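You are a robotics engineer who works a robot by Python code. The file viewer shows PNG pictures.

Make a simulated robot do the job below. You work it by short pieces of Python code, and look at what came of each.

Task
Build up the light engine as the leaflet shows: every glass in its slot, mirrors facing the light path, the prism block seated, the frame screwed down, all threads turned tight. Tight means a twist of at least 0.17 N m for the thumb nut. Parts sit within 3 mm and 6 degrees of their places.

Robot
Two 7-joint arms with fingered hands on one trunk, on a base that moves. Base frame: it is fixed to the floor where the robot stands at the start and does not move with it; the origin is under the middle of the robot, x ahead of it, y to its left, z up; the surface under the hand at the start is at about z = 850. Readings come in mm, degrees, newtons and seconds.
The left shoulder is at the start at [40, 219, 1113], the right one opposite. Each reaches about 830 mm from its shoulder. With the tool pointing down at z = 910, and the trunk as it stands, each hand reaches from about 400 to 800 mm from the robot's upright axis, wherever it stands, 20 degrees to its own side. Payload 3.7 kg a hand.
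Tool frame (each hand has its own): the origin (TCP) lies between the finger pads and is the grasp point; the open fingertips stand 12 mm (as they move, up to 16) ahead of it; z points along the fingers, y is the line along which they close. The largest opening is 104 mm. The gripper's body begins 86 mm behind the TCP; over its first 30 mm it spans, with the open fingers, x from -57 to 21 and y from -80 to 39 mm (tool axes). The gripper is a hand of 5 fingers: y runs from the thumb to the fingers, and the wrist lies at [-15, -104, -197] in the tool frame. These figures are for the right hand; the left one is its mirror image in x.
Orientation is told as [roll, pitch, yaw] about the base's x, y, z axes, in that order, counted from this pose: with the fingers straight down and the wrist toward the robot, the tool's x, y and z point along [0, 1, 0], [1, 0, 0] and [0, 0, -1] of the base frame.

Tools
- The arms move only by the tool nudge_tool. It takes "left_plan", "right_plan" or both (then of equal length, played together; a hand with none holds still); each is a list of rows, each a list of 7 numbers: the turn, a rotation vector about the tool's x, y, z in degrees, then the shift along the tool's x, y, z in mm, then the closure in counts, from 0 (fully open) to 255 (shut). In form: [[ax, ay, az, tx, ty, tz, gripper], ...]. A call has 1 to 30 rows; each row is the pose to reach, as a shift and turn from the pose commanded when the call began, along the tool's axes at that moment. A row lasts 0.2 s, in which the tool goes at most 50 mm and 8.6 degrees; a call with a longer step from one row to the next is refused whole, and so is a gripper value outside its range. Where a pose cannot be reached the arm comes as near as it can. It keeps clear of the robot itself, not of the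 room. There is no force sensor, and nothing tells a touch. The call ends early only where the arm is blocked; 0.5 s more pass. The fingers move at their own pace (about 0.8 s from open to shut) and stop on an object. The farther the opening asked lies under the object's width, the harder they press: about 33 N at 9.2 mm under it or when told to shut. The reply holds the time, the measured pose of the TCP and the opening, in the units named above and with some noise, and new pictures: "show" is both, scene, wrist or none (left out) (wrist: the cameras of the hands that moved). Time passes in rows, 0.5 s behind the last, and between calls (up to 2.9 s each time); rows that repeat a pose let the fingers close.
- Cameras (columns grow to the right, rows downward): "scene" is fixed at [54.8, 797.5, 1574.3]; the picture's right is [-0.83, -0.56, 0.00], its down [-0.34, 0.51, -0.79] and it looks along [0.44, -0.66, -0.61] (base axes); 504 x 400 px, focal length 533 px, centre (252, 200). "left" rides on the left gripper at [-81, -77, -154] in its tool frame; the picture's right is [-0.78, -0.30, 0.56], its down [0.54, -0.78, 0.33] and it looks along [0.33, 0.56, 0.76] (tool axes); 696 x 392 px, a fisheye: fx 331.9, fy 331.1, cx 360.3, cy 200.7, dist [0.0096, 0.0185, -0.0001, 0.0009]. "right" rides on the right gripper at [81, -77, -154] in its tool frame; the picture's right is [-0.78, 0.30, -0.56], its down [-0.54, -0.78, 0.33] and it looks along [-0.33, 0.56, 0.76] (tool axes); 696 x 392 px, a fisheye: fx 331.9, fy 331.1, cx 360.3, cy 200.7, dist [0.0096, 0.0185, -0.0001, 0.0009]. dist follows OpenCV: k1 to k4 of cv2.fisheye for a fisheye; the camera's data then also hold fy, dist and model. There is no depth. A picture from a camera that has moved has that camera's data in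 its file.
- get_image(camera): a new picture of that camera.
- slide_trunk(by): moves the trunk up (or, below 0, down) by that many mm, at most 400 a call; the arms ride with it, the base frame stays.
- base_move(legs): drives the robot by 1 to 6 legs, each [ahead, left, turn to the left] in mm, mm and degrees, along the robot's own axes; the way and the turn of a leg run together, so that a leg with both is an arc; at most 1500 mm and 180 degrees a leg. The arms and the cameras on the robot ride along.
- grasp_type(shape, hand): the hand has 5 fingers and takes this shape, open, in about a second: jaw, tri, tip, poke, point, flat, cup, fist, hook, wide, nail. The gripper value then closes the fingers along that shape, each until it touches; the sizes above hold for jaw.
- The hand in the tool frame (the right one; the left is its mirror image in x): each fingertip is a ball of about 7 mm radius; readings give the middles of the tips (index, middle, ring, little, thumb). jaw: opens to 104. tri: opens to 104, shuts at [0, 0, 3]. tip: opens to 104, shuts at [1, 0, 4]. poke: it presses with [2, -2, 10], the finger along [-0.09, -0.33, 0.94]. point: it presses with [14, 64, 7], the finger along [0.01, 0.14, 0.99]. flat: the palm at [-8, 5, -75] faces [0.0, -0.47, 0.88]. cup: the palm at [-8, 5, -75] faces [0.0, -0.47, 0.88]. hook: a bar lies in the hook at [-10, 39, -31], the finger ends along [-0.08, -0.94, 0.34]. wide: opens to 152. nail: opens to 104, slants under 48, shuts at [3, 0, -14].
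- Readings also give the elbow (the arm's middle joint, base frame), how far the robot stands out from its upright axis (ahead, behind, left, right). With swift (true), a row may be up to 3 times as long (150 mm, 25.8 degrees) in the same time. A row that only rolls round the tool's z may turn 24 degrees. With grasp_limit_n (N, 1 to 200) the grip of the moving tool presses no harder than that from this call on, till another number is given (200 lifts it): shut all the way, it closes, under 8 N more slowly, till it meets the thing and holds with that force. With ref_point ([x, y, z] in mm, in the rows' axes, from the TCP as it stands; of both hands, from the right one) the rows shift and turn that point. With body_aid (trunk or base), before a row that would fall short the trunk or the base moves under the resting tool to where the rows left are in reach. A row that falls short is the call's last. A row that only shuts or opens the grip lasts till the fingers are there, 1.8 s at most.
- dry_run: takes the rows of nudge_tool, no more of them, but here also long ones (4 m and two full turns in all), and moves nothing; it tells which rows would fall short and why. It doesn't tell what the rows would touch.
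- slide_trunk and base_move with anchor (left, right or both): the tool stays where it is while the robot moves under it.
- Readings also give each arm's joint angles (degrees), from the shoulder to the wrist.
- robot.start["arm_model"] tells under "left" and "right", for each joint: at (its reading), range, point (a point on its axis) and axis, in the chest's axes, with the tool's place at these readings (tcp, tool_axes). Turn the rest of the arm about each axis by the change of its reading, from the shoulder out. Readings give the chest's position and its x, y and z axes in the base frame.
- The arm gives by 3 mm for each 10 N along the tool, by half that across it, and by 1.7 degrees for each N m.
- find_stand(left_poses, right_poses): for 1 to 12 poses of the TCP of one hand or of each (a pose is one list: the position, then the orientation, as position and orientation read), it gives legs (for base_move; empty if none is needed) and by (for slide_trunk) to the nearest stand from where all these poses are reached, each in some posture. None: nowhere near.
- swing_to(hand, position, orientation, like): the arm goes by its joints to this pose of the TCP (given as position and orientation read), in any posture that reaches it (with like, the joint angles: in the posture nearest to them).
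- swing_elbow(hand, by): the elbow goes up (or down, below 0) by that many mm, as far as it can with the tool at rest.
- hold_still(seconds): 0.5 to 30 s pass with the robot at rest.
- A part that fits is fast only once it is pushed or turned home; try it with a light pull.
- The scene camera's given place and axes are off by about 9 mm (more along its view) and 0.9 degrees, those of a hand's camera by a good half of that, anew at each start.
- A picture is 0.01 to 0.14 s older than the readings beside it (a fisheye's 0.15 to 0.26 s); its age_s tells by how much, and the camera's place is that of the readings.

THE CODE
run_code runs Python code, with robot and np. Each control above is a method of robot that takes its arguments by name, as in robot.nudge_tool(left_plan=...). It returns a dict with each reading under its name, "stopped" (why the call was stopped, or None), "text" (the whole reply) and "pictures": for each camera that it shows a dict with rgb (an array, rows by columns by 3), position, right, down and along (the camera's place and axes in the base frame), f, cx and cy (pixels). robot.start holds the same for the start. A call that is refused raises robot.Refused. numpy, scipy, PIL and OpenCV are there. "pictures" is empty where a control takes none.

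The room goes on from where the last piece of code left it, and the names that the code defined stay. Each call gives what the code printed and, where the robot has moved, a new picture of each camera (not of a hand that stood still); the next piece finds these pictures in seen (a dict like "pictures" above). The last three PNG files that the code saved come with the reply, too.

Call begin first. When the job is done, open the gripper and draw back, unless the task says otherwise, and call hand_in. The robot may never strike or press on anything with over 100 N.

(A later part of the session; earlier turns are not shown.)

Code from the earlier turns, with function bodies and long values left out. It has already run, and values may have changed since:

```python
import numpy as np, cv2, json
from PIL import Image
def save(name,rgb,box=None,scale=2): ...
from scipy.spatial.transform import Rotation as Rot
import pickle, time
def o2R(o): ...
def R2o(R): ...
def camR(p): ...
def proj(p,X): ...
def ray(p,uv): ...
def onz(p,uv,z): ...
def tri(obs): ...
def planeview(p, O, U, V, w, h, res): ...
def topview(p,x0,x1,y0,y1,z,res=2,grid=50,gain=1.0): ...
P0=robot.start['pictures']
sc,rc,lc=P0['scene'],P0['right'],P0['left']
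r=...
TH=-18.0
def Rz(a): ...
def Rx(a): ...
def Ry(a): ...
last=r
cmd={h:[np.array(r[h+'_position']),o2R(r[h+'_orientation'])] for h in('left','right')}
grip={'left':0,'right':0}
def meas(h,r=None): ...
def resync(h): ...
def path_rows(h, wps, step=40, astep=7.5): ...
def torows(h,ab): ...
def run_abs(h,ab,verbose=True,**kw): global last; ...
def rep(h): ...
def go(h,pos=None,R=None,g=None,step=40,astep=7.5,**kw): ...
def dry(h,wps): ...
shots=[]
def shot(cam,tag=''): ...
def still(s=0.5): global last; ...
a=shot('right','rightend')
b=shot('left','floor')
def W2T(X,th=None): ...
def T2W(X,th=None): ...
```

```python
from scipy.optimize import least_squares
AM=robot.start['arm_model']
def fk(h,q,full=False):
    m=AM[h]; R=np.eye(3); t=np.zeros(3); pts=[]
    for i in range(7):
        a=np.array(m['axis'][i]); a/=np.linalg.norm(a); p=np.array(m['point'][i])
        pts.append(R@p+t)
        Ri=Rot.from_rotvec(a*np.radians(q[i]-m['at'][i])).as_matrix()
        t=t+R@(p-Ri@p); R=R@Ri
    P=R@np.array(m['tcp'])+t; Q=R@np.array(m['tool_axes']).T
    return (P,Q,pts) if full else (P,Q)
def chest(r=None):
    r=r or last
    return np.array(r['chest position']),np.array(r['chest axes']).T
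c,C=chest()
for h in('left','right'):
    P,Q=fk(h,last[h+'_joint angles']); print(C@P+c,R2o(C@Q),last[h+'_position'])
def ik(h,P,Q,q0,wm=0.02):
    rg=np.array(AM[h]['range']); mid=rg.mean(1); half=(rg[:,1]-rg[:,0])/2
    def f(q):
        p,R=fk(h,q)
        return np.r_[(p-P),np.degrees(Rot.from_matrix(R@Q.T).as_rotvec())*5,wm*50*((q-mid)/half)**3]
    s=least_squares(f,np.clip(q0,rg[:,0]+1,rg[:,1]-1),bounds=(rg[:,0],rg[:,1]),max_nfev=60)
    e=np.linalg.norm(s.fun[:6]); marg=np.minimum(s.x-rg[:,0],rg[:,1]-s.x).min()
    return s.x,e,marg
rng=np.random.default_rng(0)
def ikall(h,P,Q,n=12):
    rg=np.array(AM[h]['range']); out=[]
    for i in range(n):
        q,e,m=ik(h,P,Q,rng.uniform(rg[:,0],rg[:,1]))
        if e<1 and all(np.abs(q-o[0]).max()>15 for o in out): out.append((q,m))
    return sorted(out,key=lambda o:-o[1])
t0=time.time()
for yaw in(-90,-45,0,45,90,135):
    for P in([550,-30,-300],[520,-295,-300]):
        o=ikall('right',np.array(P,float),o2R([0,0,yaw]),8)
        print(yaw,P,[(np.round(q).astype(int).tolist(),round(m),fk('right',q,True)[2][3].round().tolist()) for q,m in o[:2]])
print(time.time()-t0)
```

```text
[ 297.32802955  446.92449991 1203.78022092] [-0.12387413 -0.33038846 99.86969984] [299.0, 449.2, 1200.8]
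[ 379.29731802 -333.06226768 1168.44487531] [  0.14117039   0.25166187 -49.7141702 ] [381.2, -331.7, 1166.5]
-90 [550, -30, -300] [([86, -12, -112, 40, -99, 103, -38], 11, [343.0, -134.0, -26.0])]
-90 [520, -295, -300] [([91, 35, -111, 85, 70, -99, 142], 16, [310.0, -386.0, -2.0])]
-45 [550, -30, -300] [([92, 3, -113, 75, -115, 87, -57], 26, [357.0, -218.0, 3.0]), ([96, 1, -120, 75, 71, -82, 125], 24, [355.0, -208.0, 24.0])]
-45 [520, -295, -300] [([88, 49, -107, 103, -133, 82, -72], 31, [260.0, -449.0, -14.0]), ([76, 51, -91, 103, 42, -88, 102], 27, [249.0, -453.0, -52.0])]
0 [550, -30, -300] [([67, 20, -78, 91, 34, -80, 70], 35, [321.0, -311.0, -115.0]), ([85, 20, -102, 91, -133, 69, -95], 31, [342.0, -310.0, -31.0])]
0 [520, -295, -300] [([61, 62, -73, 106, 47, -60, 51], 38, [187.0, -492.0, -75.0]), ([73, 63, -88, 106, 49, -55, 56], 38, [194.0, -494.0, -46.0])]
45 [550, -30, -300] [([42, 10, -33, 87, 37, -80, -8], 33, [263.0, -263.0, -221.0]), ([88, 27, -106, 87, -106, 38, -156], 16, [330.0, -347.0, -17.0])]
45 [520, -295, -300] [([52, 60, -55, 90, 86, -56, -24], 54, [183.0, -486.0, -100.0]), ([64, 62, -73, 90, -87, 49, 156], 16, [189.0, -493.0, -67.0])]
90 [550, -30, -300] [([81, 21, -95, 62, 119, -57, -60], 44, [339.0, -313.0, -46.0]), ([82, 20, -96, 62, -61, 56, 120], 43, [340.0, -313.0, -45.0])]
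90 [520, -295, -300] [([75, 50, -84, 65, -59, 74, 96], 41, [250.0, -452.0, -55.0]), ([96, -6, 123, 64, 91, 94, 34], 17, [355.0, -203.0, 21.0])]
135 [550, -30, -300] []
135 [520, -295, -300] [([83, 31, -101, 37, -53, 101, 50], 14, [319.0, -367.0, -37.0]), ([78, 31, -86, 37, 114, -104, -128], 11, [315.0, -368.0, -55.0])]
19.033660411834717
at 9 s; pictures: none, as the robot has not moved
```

```python
def swing(h,pos,R,like=None):
    global last
    o=list(map(float,R)) if np.ndim(R)==1 else list(map(float,R2o(R)))
    kw={} if like is None else {'like':[float(x) for x in like]}
    last=robot.swing_to(hand=h,position=[float(x) for x in pos],orientation=o,**kw)
    if last['stopped']: print('STOPPED',last['stopped']); resync(h)
    else: cmd[h]=[np.array(pos,float),o2R(o)]
    rep(h); print(last[h+'_joint angles'])
print(proj(b,np.array([[55,797,0],[55,797,800],[90,602,0.]])))
print(dry('left',[([200,520,1150],[0,0,130])]))
for o in ikall('right',np.array([400,-300,0.]),o2R([0,0,0]),10): print(np.round(o[0]),o[1])
for o in ikall('left',np.array([300,450,-50.]),o2R([0,0,0]),10): print('L',np.round(o[0]),o[1])
Image.fromarray(topview(b,-700,700,200,1700,0,0.8,100,1.5)).save('a.png')
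```

```text
[[456.72839857 255.22876971]
 [347.16416243 186.6288912 ]
 [476.42706217 295.59272731]]
every row is in reach
left fingertips at the last pose, as now bent (base frame): [[167.0, 568.0, 1148.0], [153.0, 558.0, 1147.0], [139.0, 548.0, 1151.0], [130.0, 536.0, 1170.0], [237.0, 474.0, 1149.0]]
[ -8. 116.  36. 121. 100. -71.  46.] 23.274891414925435
[ 121.   73.  -82.  121.  -91.   93. -132.] 22.472097729616266
[ 169.  -23.  140.  121. -116.  -49.  -70.] 1.4495071809506044e-12
[169. -23. 140. 121.  64.  49. 110.] 3.552713678800501e-15
L [ 79. 114. -51. 123. 102. -75.  14.] 21.113412407325512
L [ 136.   -8.   92.  123.  -97.  -85. -114.] 14.511640961468272
L [ -29.   73.   76.  123.   89. -101.   16.] 13.588307009347147
L [157.  -5. 108. 123.  71.  62.  72.] 12.981231365339312
L [ -30.   73.   77.  123.  -91.  101. -164.] 8.242142893700503
L [  84.  113.  -54.  123.  -80.   78. -166.] 6.292597368119232
at 9 s; pictures: scene, a.png
```

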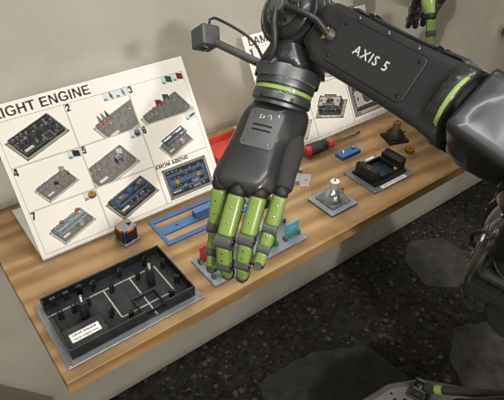

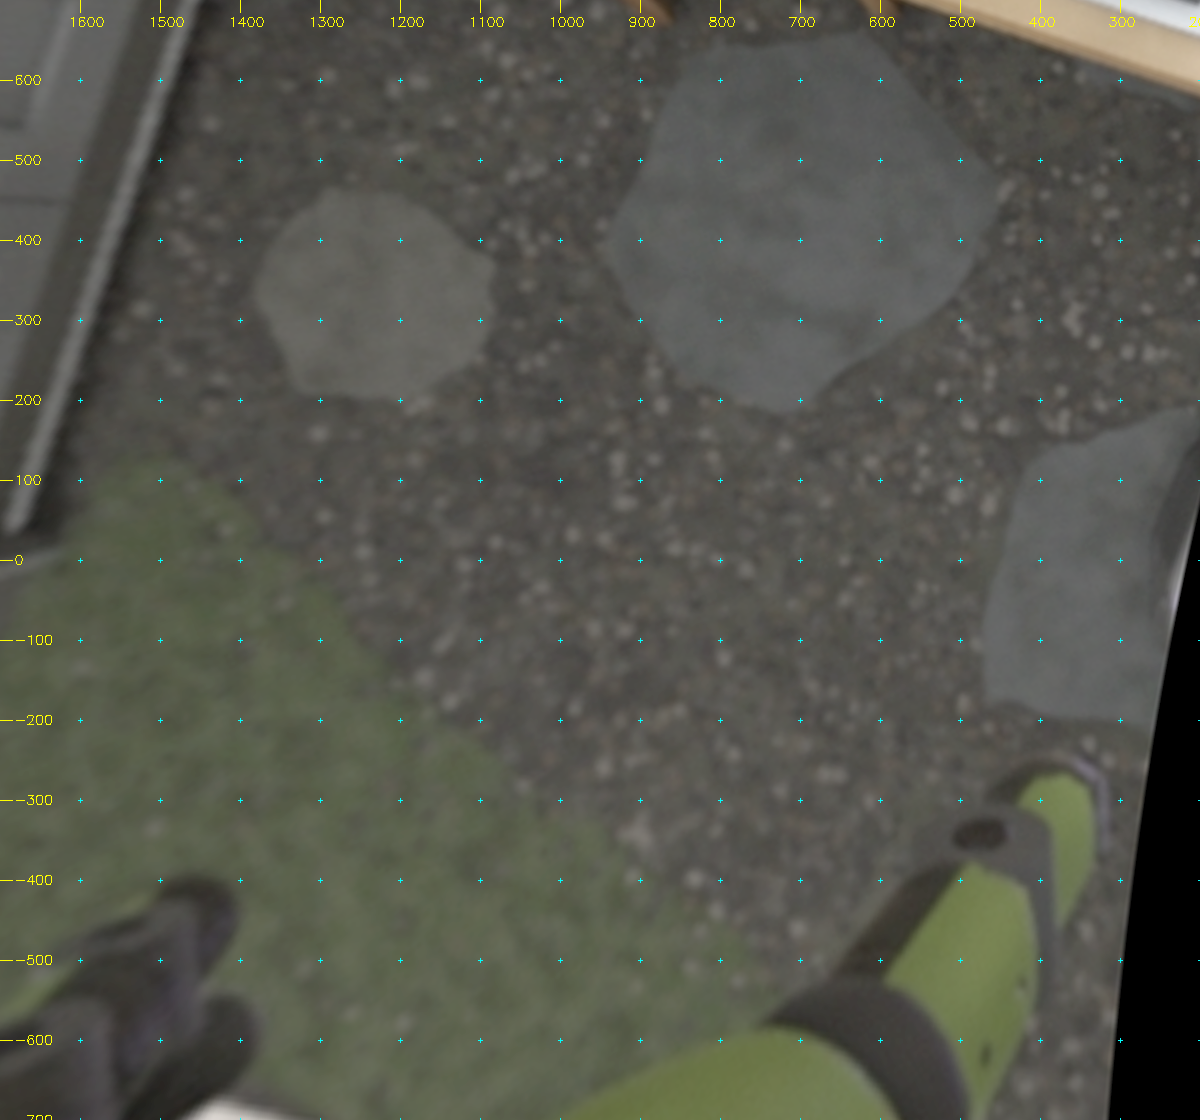

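```python
def after():
    for h in('left','right'): resync(h)
    print(last['stopped'],last['robot x, y, heading'],last['chest position'],last['trunk travel left (down, up)']); 
    for h in('left','right'): rep(h)
go('left',[250,480,1120],[0,0,45])
last=robot.slide_trunk(by=90); after()
last=robot.base_move(legs=[[-80,0,0],[0,0,-18],[-24,600,0]]); after()
print(W2T(last['robot x, y, heading'][:2]+[0]))
```

```text
left t 12.2 pos [ 248.5  479.3 1119. ] ori [0.1, 0.0, 44.9] open 103.6 err [-1.5 -0.7 -1. ] [ 0.1  0.1 -0.1]
None [0.0, 0.3, -0.3] [0.7, 0.9, 1202.7] [-440.0, 31.0]
left t 13.9 pos [ 249.3  479.8 1211.1] ori [0.1, 0.0, 44.9] open 103.6 err [0. 0. 0.] [0. 0. 0.]
right t 13.9 pos [ 380.2 -331.5 1256.9] ori [0.2, 0.2, -49.8] open 103.6 err [0. 0. 0.] [0. 0. 0.]
None [80.3, 568.1, -17.7] [78.4, 568.9, 1203.0] [-440.0, 31.0]
left t 19.7 pos [ 460.9  948.3 1211.6] ori [0.1, 0.0, 27.1] open 103.7 err [0. 0. 0.] [0. 0. 0.]
right t 19.7 pos [ 338.8  137.3 1258.2] ori [0.1, 0.2, -67.4] open 103.8 err [0. 0. 0.] [0. 0. 0.]
[-99.18271625 565.10927156   0.        ]
at 20 s; pictures: scene, right, left
```

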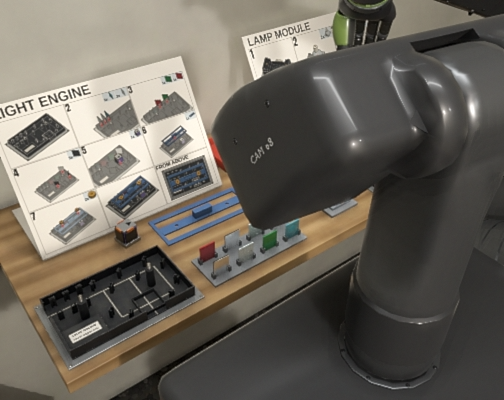

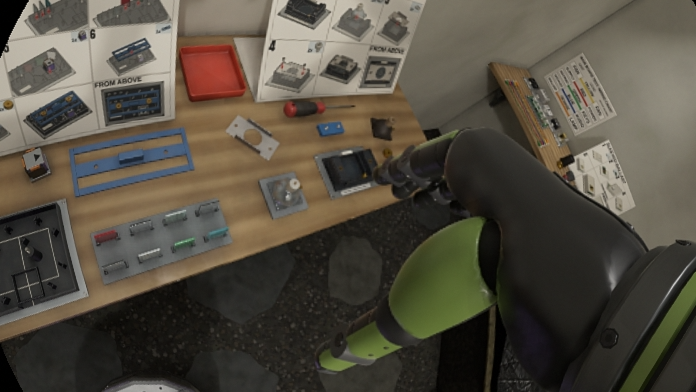

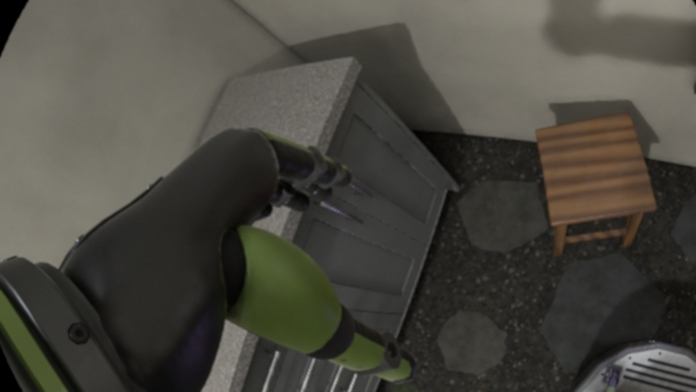

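```python
def TR(roll=0,pitch=0,yaw=0):  # orientation in table axes -> world matrix
    return Rz(TH)@o2R([roll,pitch,yaw])
CAMP={'right':np.array([81,-77,-154.]),'left':np.array([-81,-77,-154.])}
CAMR={}
for h in('left','right'):
    p=robot.start['pictures'][h]; Rt=o2R(robot.start[h+'_orientation']); CAMR[h]=Rt.T@camR(p); print(h,Rt.T@(p['position']-robot.start[h+'_position']),CAMR[h].T.round(4))
swing('right',T2W([380,330,1100]),TR(0,-30,0),like=[60,45,-70,105,40,-60,65])
p=shot('right'); save('a.png',p['rgb'],None,2.5)
```

```text
left [ -82.09891248  -77.01791322 -153.59160007] [[-0.7753 -0.2974  0.5571]
 [ 0.5352 -0.7776  0.3298]
 [ 0.3352  0.5539  0.762 ]]
right [  83.3         -73.56954159 -154.37183211] [[-0.7748  0.2977 -0.5576]
 [-0.5364 -0.7765  0.3308]
 [-0.3345  0.5554  0.7613]]
right t 25.1 pos [ 464.3  197.  1100.2] ori [-0.1, -29.9, -17.8] open 103.9 err [0.9 0.6 0.2] [-0.1  0.1  0.2]
[66.7, 68.9, -60.8, 138.7, 27.9, -74.6, 70.5]
at 25 s; pictures: scene, right, a.png
```

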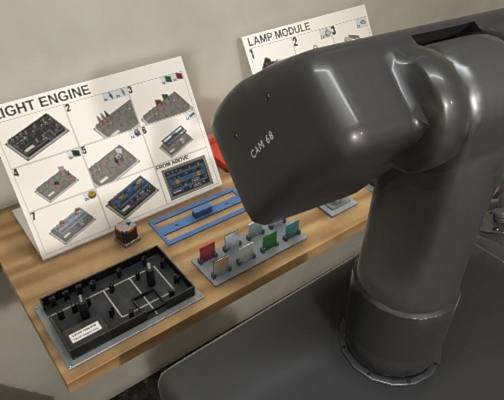

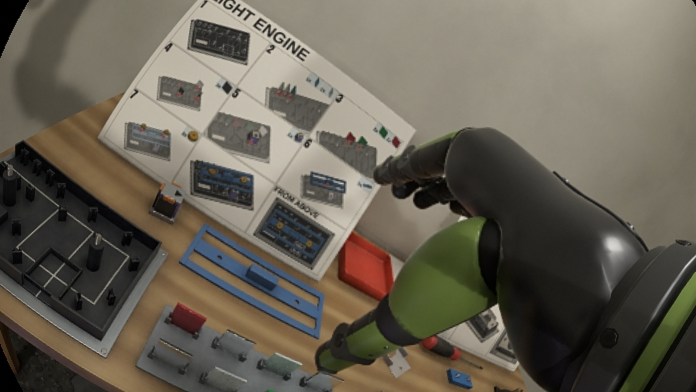

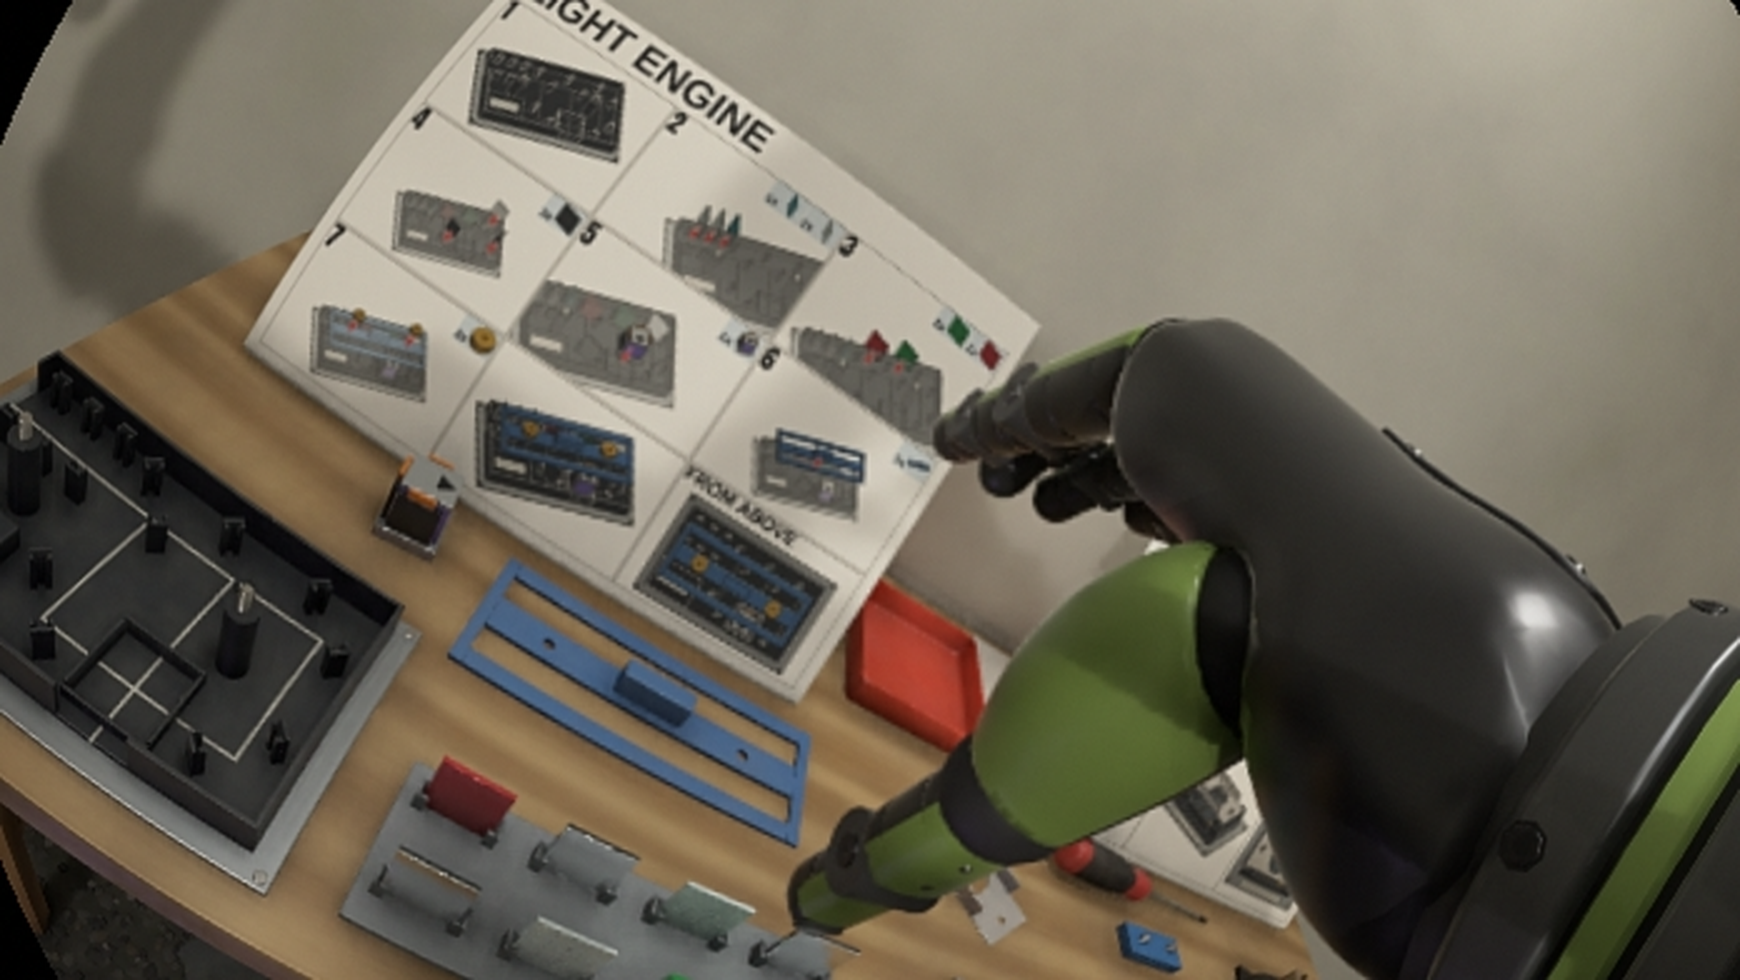

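```python
for p in shots:
    t,Rt=p['tcp']; print(p['cam'],(Rt.T@(p['position']-t)).round(2),np.degrees(Rot.from_matrix(CAMR[p['cam']].T@Rt.T@camR(p)).as_rotvec()).round(2))
p=shots[-1]
for nm,s_,r_,n_ in [('TR',[542,170],[1020,113],[1040,327]),('BR',[665,555],[686,410],[797,703]),('BL',[130,780],[376,33],[246,345])]:
    X,e=tri([(rc,np.array(r_)/2.5),(p,np.array(n_)/2.5),(sc,np.array(s_)/3)]); print(nm,W2T(X).round(1),e)
```

```text
right [  84.22  -78.79 -155.59] [0.03 0.02 0.12]
left [ -80.64  -76.91 -155.5 ] [ 0.03  0.17 -0.03]
right [  82.63  -76.85 -155.65] [-0.03  0.02  0.04]
TR [ 763.3  222.7 1124.3] [[-2.8, 1.7], [-1.0, 1.0], [-0.5, -3.5]]
BR [629.3 221.2 857.9] [[-0.6, 2.6], [-2.8, -0.4], [-0.3, -2.4]]
BL [631.4 637.6 859.6] [[-0.2, -0.1], [0.5, 0.4], [-0.3, -0.0]]
at 25 s; pictures: none, as the robot has not moved
```

```python
LO=np.array([763.,640,1124]); LU=np.array([0,-1,0.]); LV=np.array([631-763.,0,857-1124]); LL=np.linalg.norm(LV); LV/=LL; LN=np.array([LV[2],0,-LV[0]])
print(LL,LN)
def camray(h,pix):
    q=dict(P0[h]); q['right'],q['down'],q['along']=CAMR[h].T; return ray(q,np.array(pix,float))
def viewpose(h,target,dist,R,pix=(200,195)):
    cp=np.asarray(target,float)-dist*(R@camray(h,pix)); return cp-R@CAMP[h]
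BOX=np.array([[x,y,z] for x in(-58,24) for y in(-68,74) for z in(-129,11)],float)
def clear(pos,R,box=BOX):
    pts=W2T(np.vstack([box,[[81,-77,-154],[-15,-104,-197]]])@R.T+pos)
    return ((pts-LO)@LN).min().round(),pts[:,2].min().round()
def lpt(a,b): return T2W(LO+a*LU+b*LV)
Rv=TR(0,-48,-25)
for a_,b_ in[(210,75),(340,75),(80,160),(210,160),(340,200)]:
    pos=viewpose('right',lpt(a_,b_),200,Rv,(170,195)); print(W2T(pos).round(),clear(pos,Rv),dry('right',[(pos,Rv)])[:60])
```

```text
297.8472763011272 [-0.89643257  0.          0.44318015]
[ 669.  337. 1089.] (np.float64(34.0), np.float64(1031.0)) every row is in reach
right fingertips at the last pose, as 
[ 669.  207. 1089.] (np.float64(34.0), np.float64(1031.0)) every row is in reach
right fingertips at the last pose, as 
[ 631.  467. 1013.] (np.float64(34.0), np.float64(955.0)) every row is in reach
right fingertips at the last pose, as 
[ 631.  337. 1013.] (np.float64(34.0), np.float64(955.0)) every row is in reach
right fingertips at the last pose, as 
[613. 207. 977.] (np.float64(34.0), np.float64(919.0)) every row is in reach
right fingertips at the last pose, as
at 25 s; pictures: scene
```

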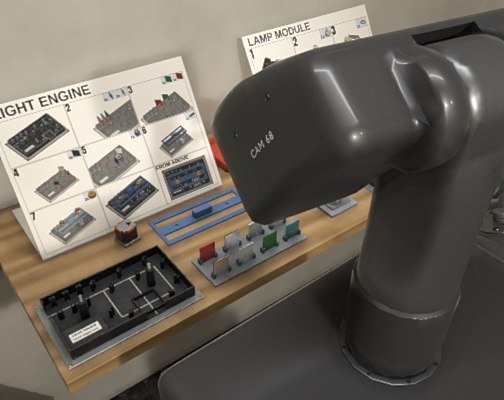

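```python
def leafview(p,a0,a1,b0,b1,res=7):
    return planeview(p,lpt(a0,b0),T2W(LU),T2W(LV),a1-a0,b1-b0,res)
def avgshot(cam,tag='',n=3):
    ps=[robot.get_image(camera=cam)['pictures'][cam] for i in range(n-1)]
    p=shot(cam,tag); p['rgb']=np.clip(np.mean([q['rgb'] for q in ps]+[p['rgb']],0)+0.5,0,255).astype(np.uint8); return p
LS={}
for nm,(a_,b_),fn in[('p3',(340,75),'b.png'),('p2',(210,75),'a.png'),('p5',(210,160),'c.png')]:
    pos=viewpose('right',lpt(a_,b_),195,Rv,(170,195)); go('right',pos,Rv); p=avgshot('right',nm); LS[nm]=p
    Image.fromarray(leafview(p,a_-85,a_+85,b_-60,b_+60,8)).save(fn)
```

```text
right t 27.2 pos [ 704.   -10.8 1087.6] ori [-0.1, -47.9, -43.1] open 103.9 err [0.2 1.6 0.7] [ 0.   0.1 -0.2]
right t 29.1 pos [ 743.3  110.3 1088. ] ori [-0.2, -47.8, -43.0] open 103.9 err [-0.7 -0.9  1.1] [ 0.   0.2 -0.1]
right t 30.0 pos [ 707.6  122.3 1009.7] ori [0.1, -48.1, -43.1] open 103.9 err [-0.6 -0.5 -1. ] [-0.  -0.1 -0. ]
at 30 s; pictures: scene, right, b.png, a.png, c.png
```

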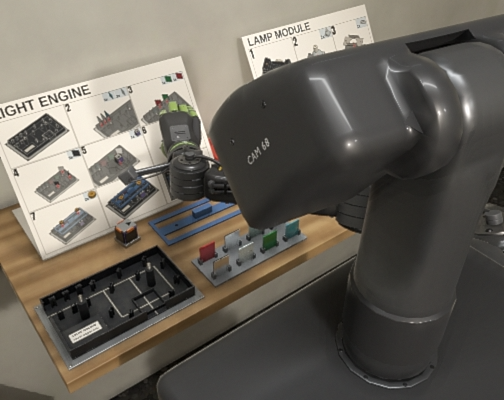

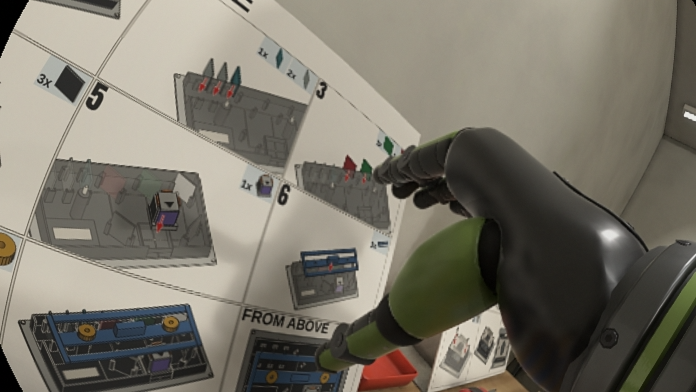

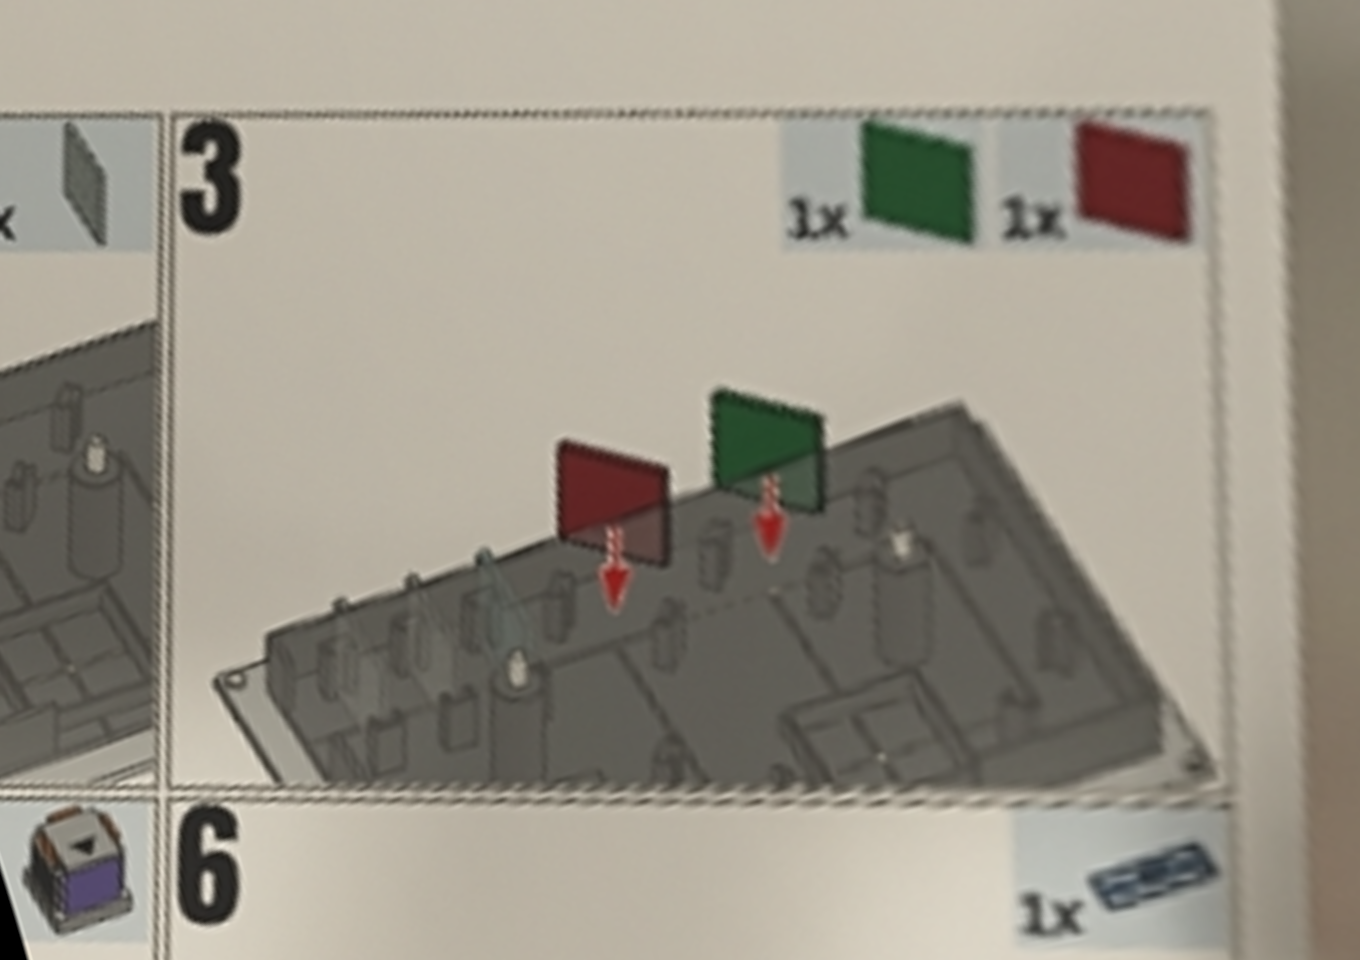

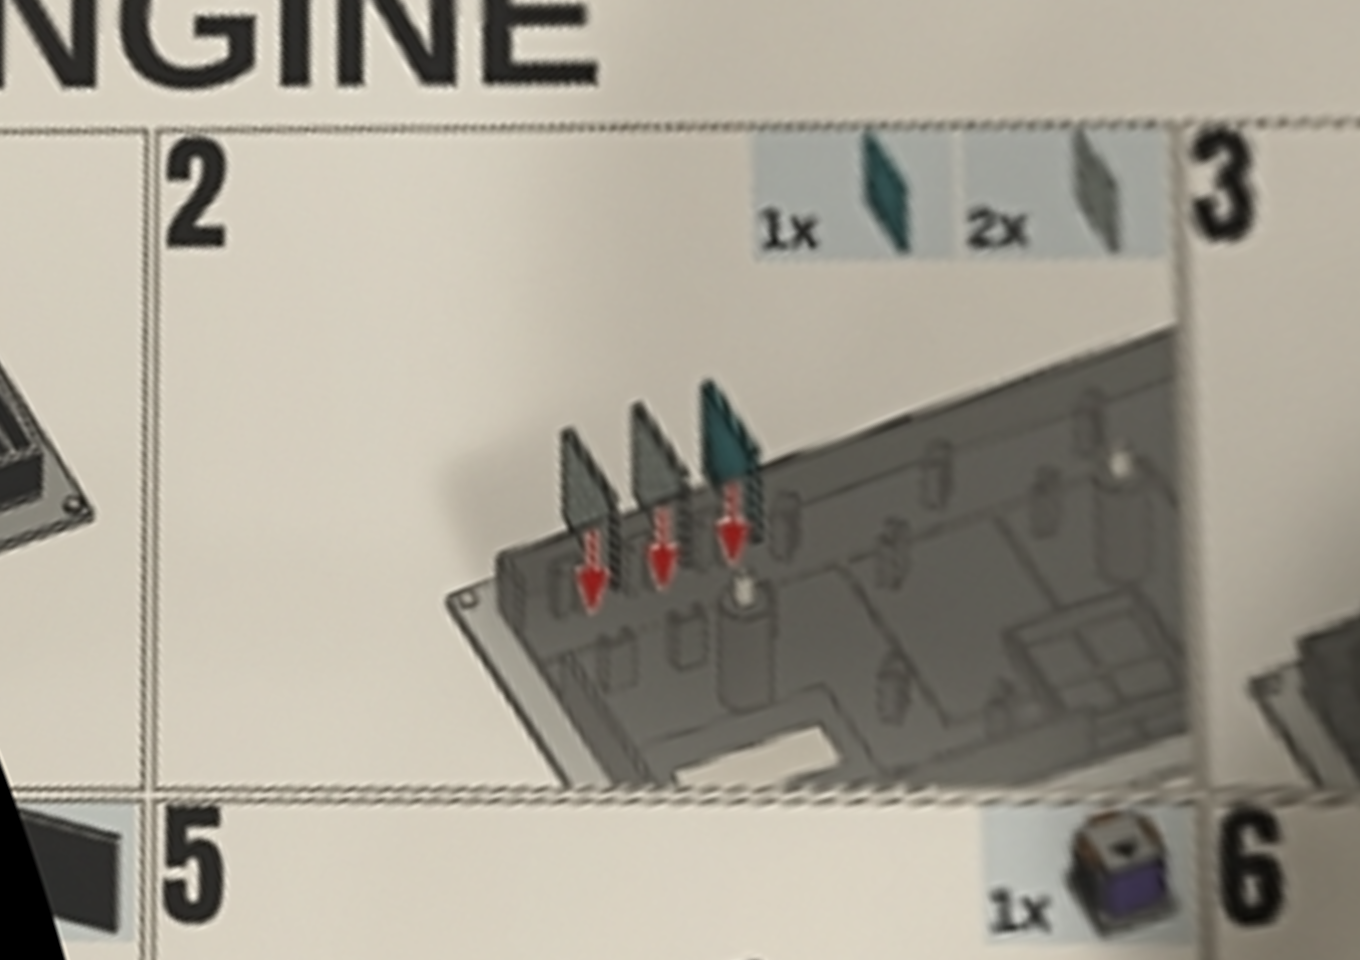

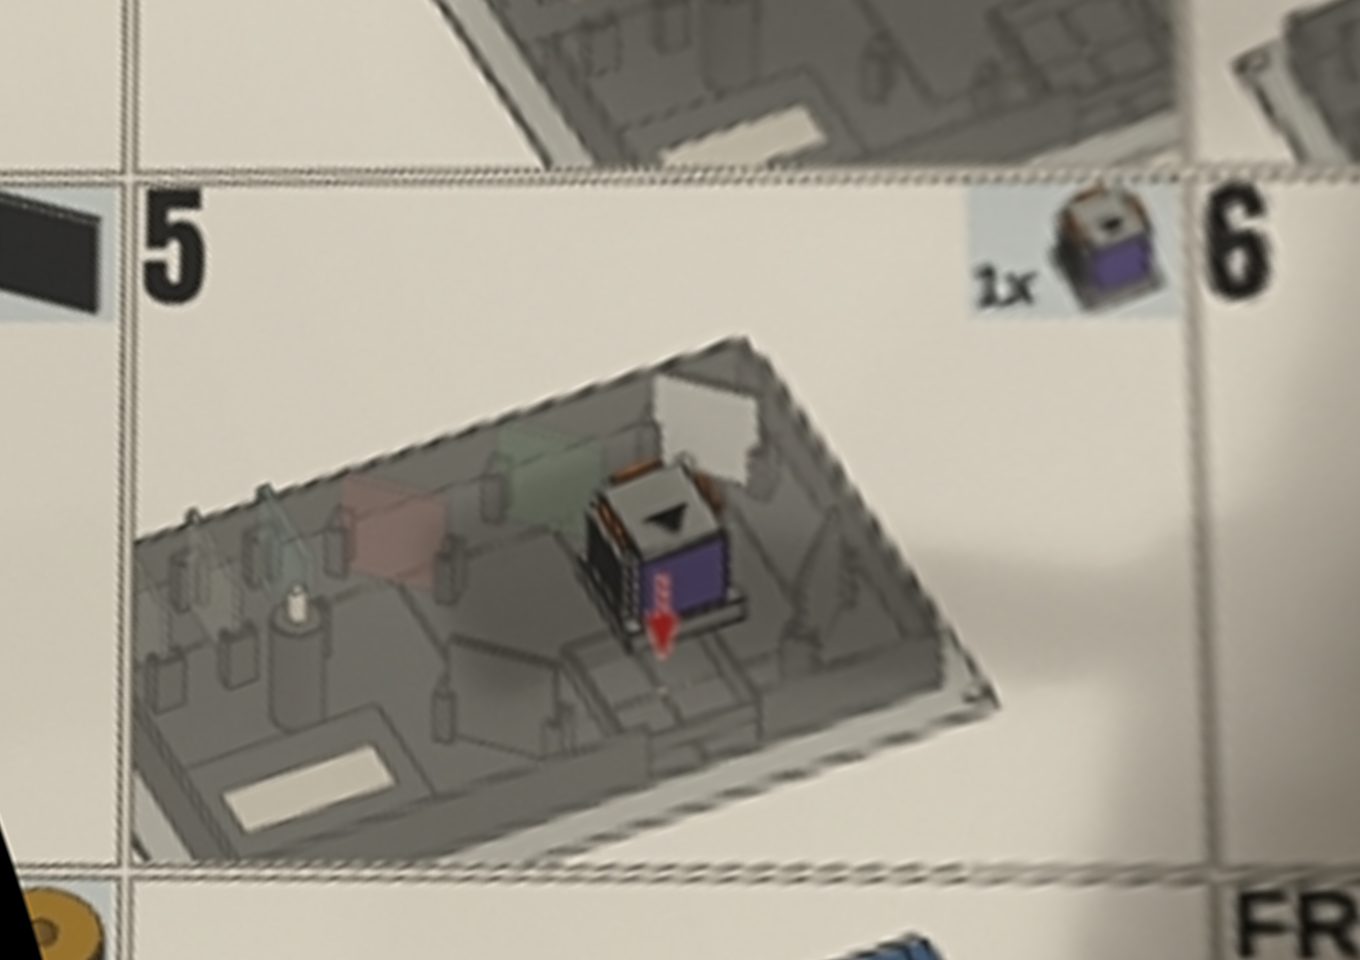

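```python
for nm,(a_,b_),fn in[('p4',(85,160),'a.png'),('p6',(340,195),'b.png')]:
    pos=viewpose('right',lpt(a_,b_),195,Rv,(170,195)); go('right',pos,Rv); p=avgshot('right',nm); LS[nm]=p
Image.fromarray(leafview(LS['p4'],0,170,105,290,7)).save('a.png')
Image.fromarray(leafview(LS['p6'],255,425,105,290,7)).save('b.png')
Image.fromarray(leafview(LS['p5'],130,290,190,290,8)).save('c.png')
```

```text
right t 31.4 pos [ 746.9  241.1 1008.1] ori [-0.1, -48.0, -43.1] open 103.9 err [ 0.1 -0.6 -2.6] [-0.   0.  -0.2]
right t 33.4 pos [654.4   4.4 979.5] ori [-0.2, -47.9, -43.0] open 103.9 err [1.2 0.4 0.2] [-0.   0.2 -0.1]
at 33 s; pictures: scene, right, a.png, b.png, c.png
```

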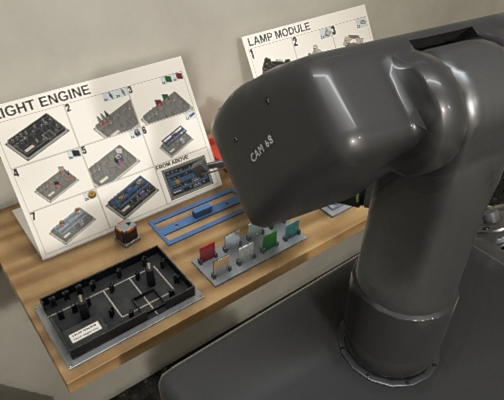

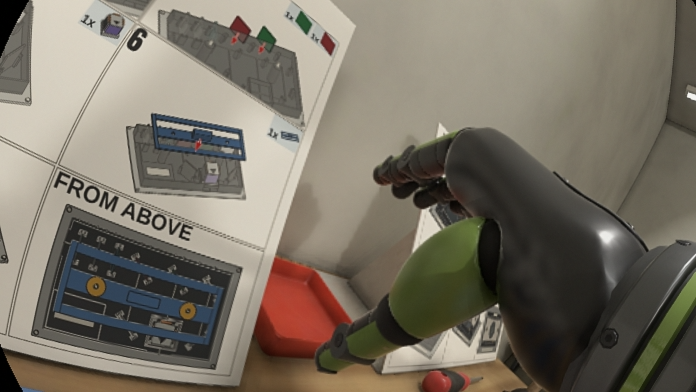

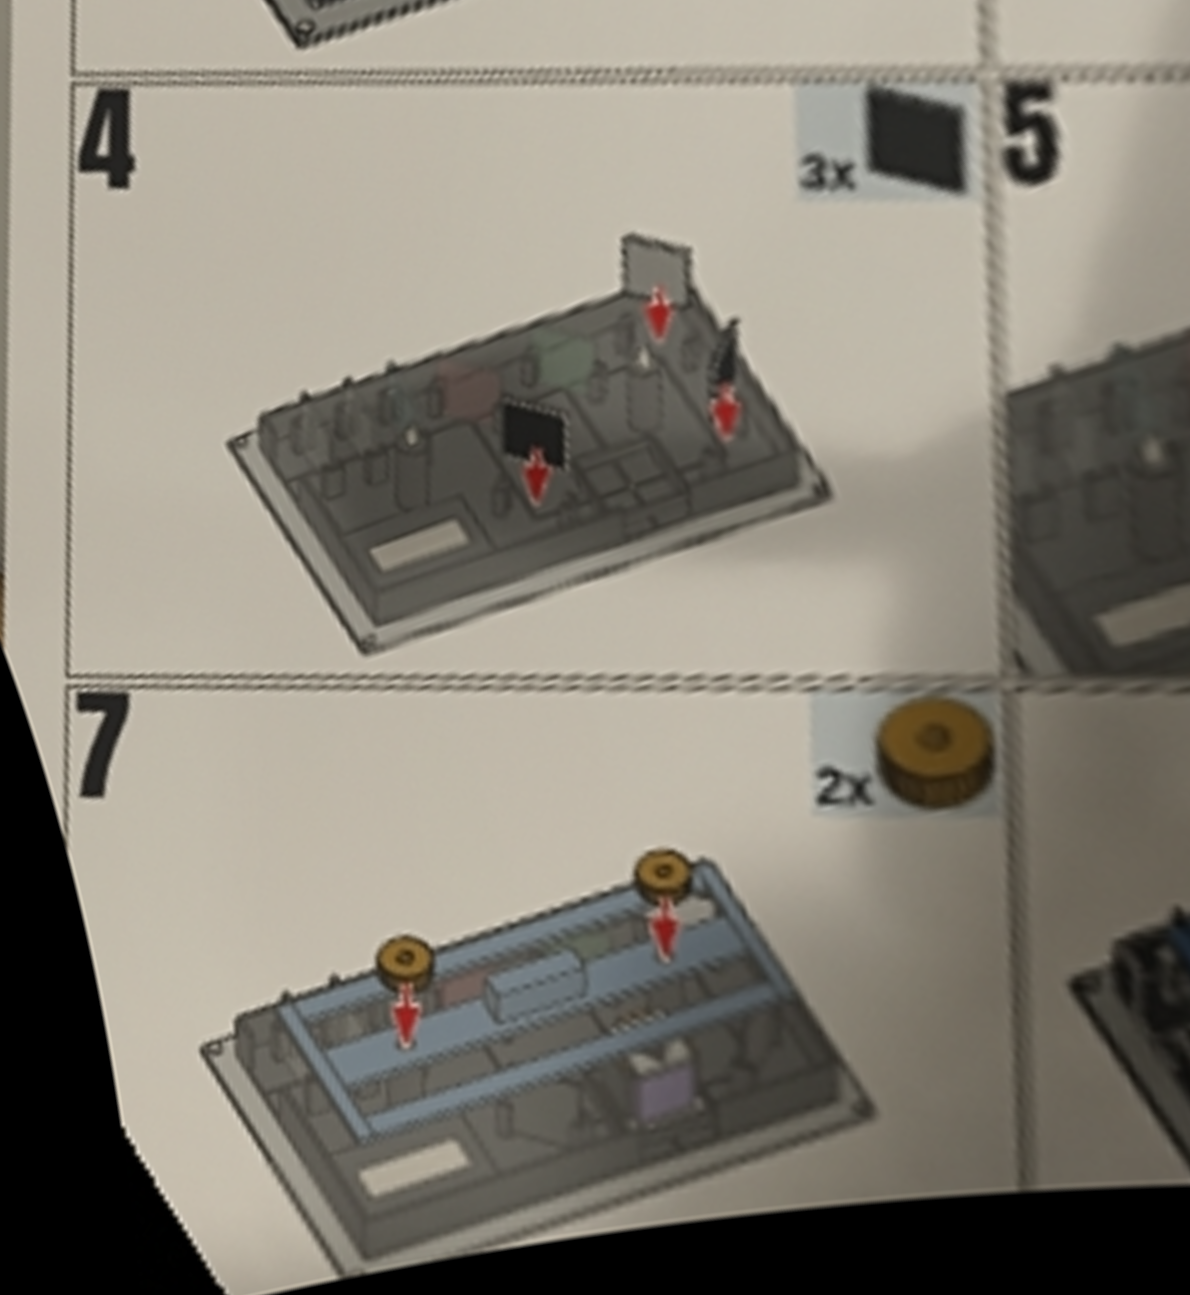

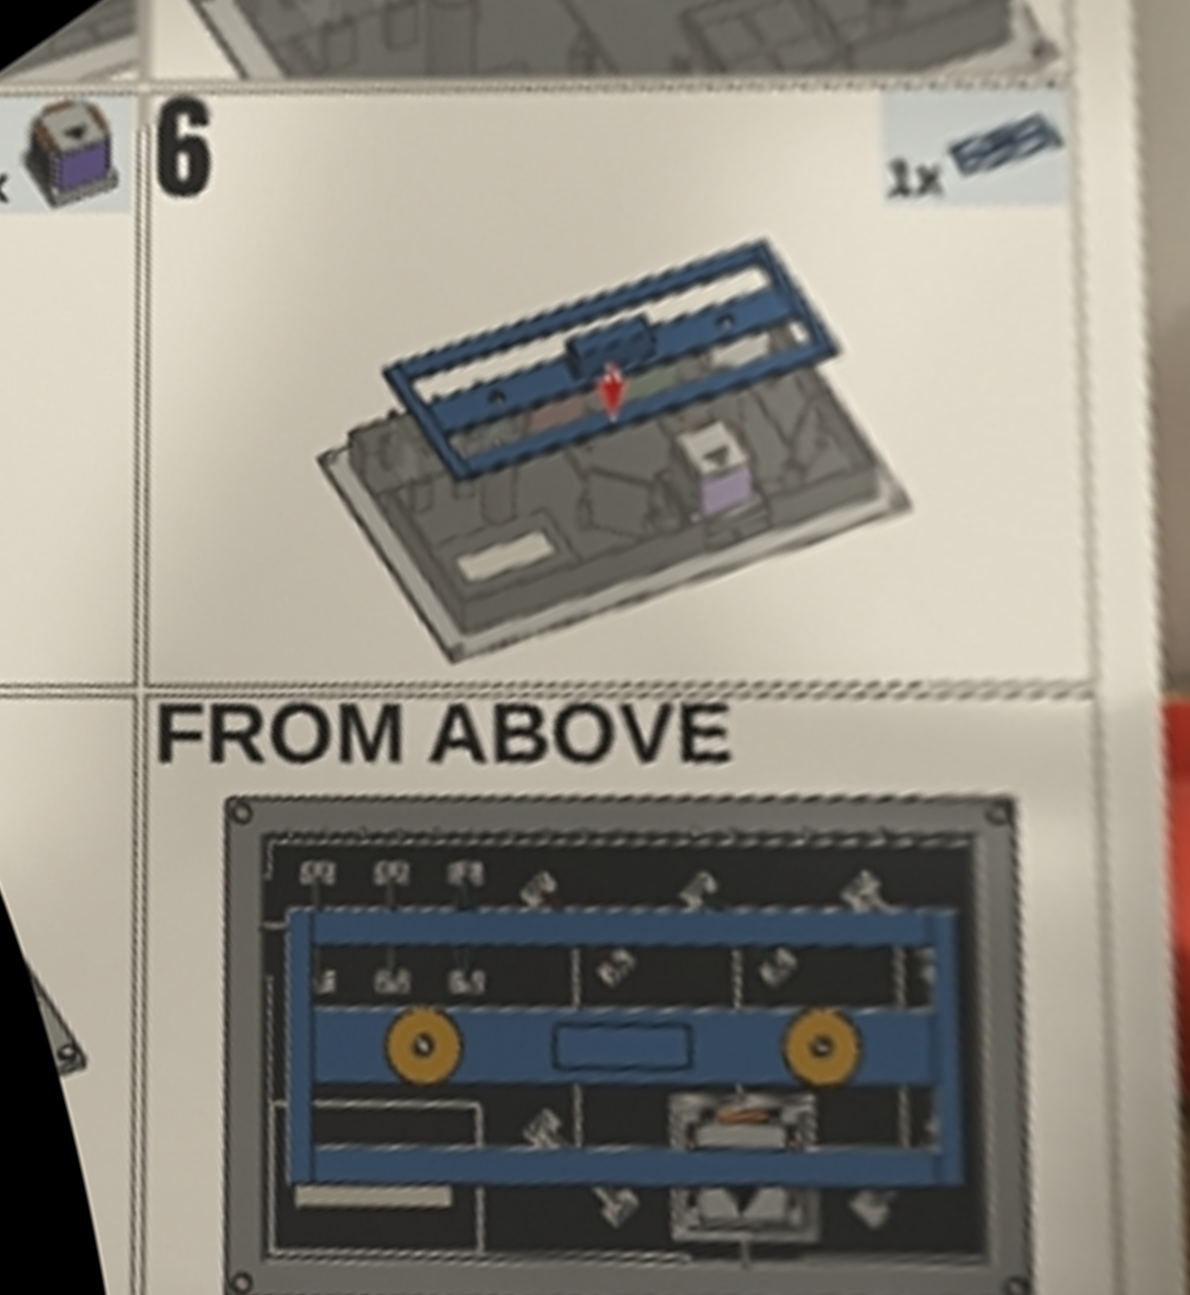

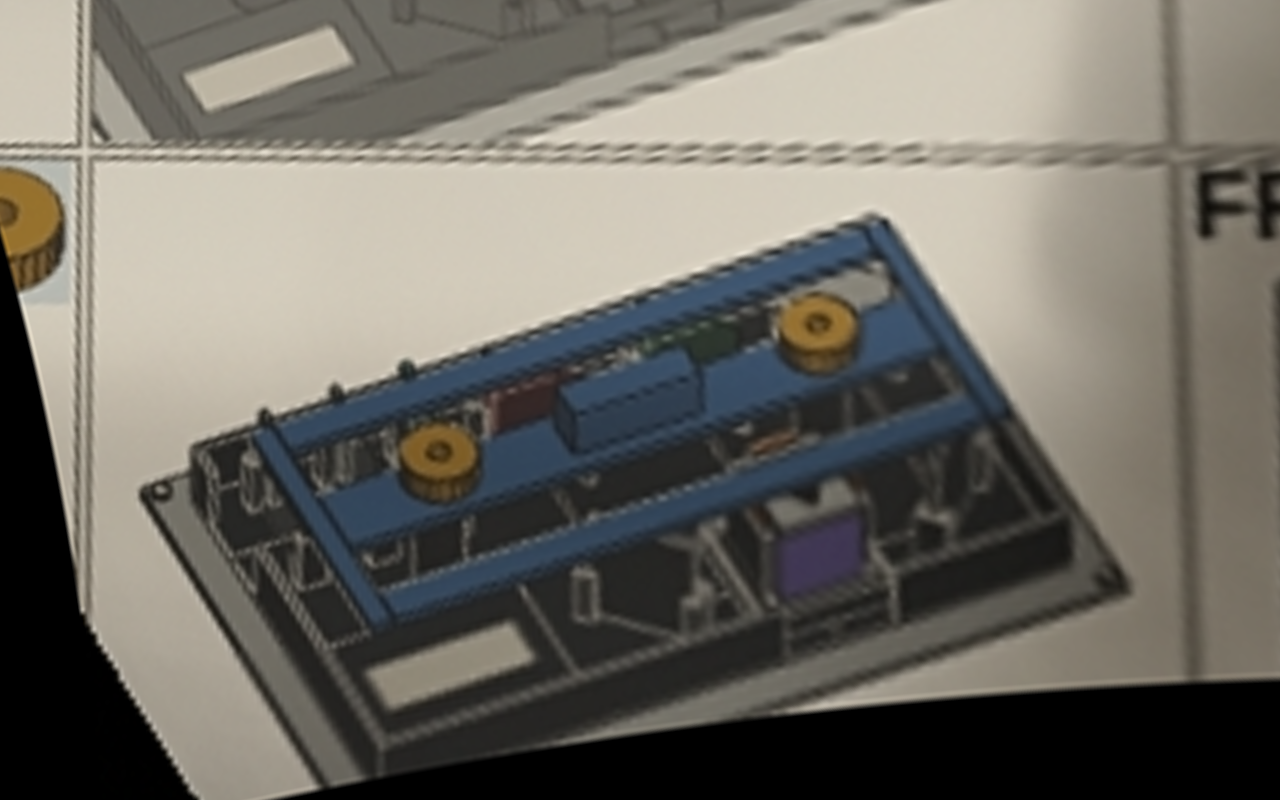

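```python
for p in shots:
    t,Rt=p['tcp']; print(p['cam'],p['tag'],(Rt.T@(p['position']-t)).round(2),np.degrees(Rot.from_matrix(CAMR[p['cam']].T@Rt.T@camR(p)).as_rotvec()).round(2))
go('right',T2W([520,300,1040]),TR(0,-30,-15))
def tview(p,u0,u1,v0,v1,z,res=4,grid=20,gain=1.0):
    im=planeview(p,T2W([u1,v1,z]),T2W([0,-1,0]),T2W([-1,0,0]),v1-v0,u1-u0,res)
    if gain!=1: im=(255*(im/255.)**(1/gain)).astype(np.uint8)
    im=np.ascontiguousarray(im)
    if grid:
        for x in np.arange(np.ceil(u0/grid)*grid,u1,grid):
            r=int(round((u1-x)*res)); cv2.line(im,(0,r),(12,r),(255,255,0),1); cv2.putText(im,str(int(x)),(14,r+4),0,0.45,(255,255,0),1)
            for y in np.arange(np.ceil(v0/grid)*grid,v1,grid):
                cv2.drawMarker(im,(int(round((v1-y)*res)),r),(0,255,255),0,3,1)
        for y in np.arange(np.ceil(v0/grid)*grid,v1,grid):
            c=int(round((v1-y)*res)); cv2.line(im,(c,0),(c,12),(255,255,0),1); cv2.putText(im,str(int(y)),(c-12,26),0,0.45,(255,255,0),1)
    return im
Rv=TR(0,0,-25)
pos=viewpose('right',T2W([450,572,860]),280,Rv,(190,200)); print(W2T(pos),clear(pos,Rv)); print(dry('right',[(pos,Rv)])[:80])
go('right',pos,Rv); p=avgshot('right','H0'); print(last['right_joint angles'])
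Image.fromarray(tview(p,350,560,420,730,858,5,20,1.6)).save('a.png')
```

```text
right rightend [  84.22  -78.79 -155.59] [0.03 0.02 0.12]
left floor [ -80.64  -76.91 -155.5 ] [ 0.03  0.17 -0.03]
right  [  82.63  -76.85 -155.65] [-0.03  0.02  0.04]
right p3 [  83.58  -77.25 -155.15] [ 0.01 -0.07  0.23]
right p2 [  83.67  -76.97 -152.03] [0.16 0.07 0.17]
right p5 [  84.56  -77.04 -155.19] [-0.14  0.06 -0.01]
right p4 [  82.29  -75.5  -155.73] [-0.05  0.04  0.08]
right p6 [  80.68  -76.41 -154.95] [ 0.02 -0.12  0.2 ]
right t 34.6 pos [ 585.4  125.7 1038.9] ori [-0.4, -30.0, -32.8] open 103.9 err [-1.9  1.1 -1.1] [-0.3  0.2 -0. ]
[388.72811963 483.89440481 968.1169403 ] (np.float64(192.0), np.float64(957.0))
every row is in reach
right fingertips at the last pose, as now bent (base frame
right t 36.4 pos [518.4 339.3 968.4] ori [0.2, 0.0, -43.1] open 103.9 err [-0.8 -0.8  0.3] [ 0.1 -0.1 -0.1]
[63.2, 22.2, -66.0, 109.1, 30.1, -113.2, 88.6]
at 36 s; pictures: scene, right, a.png
```

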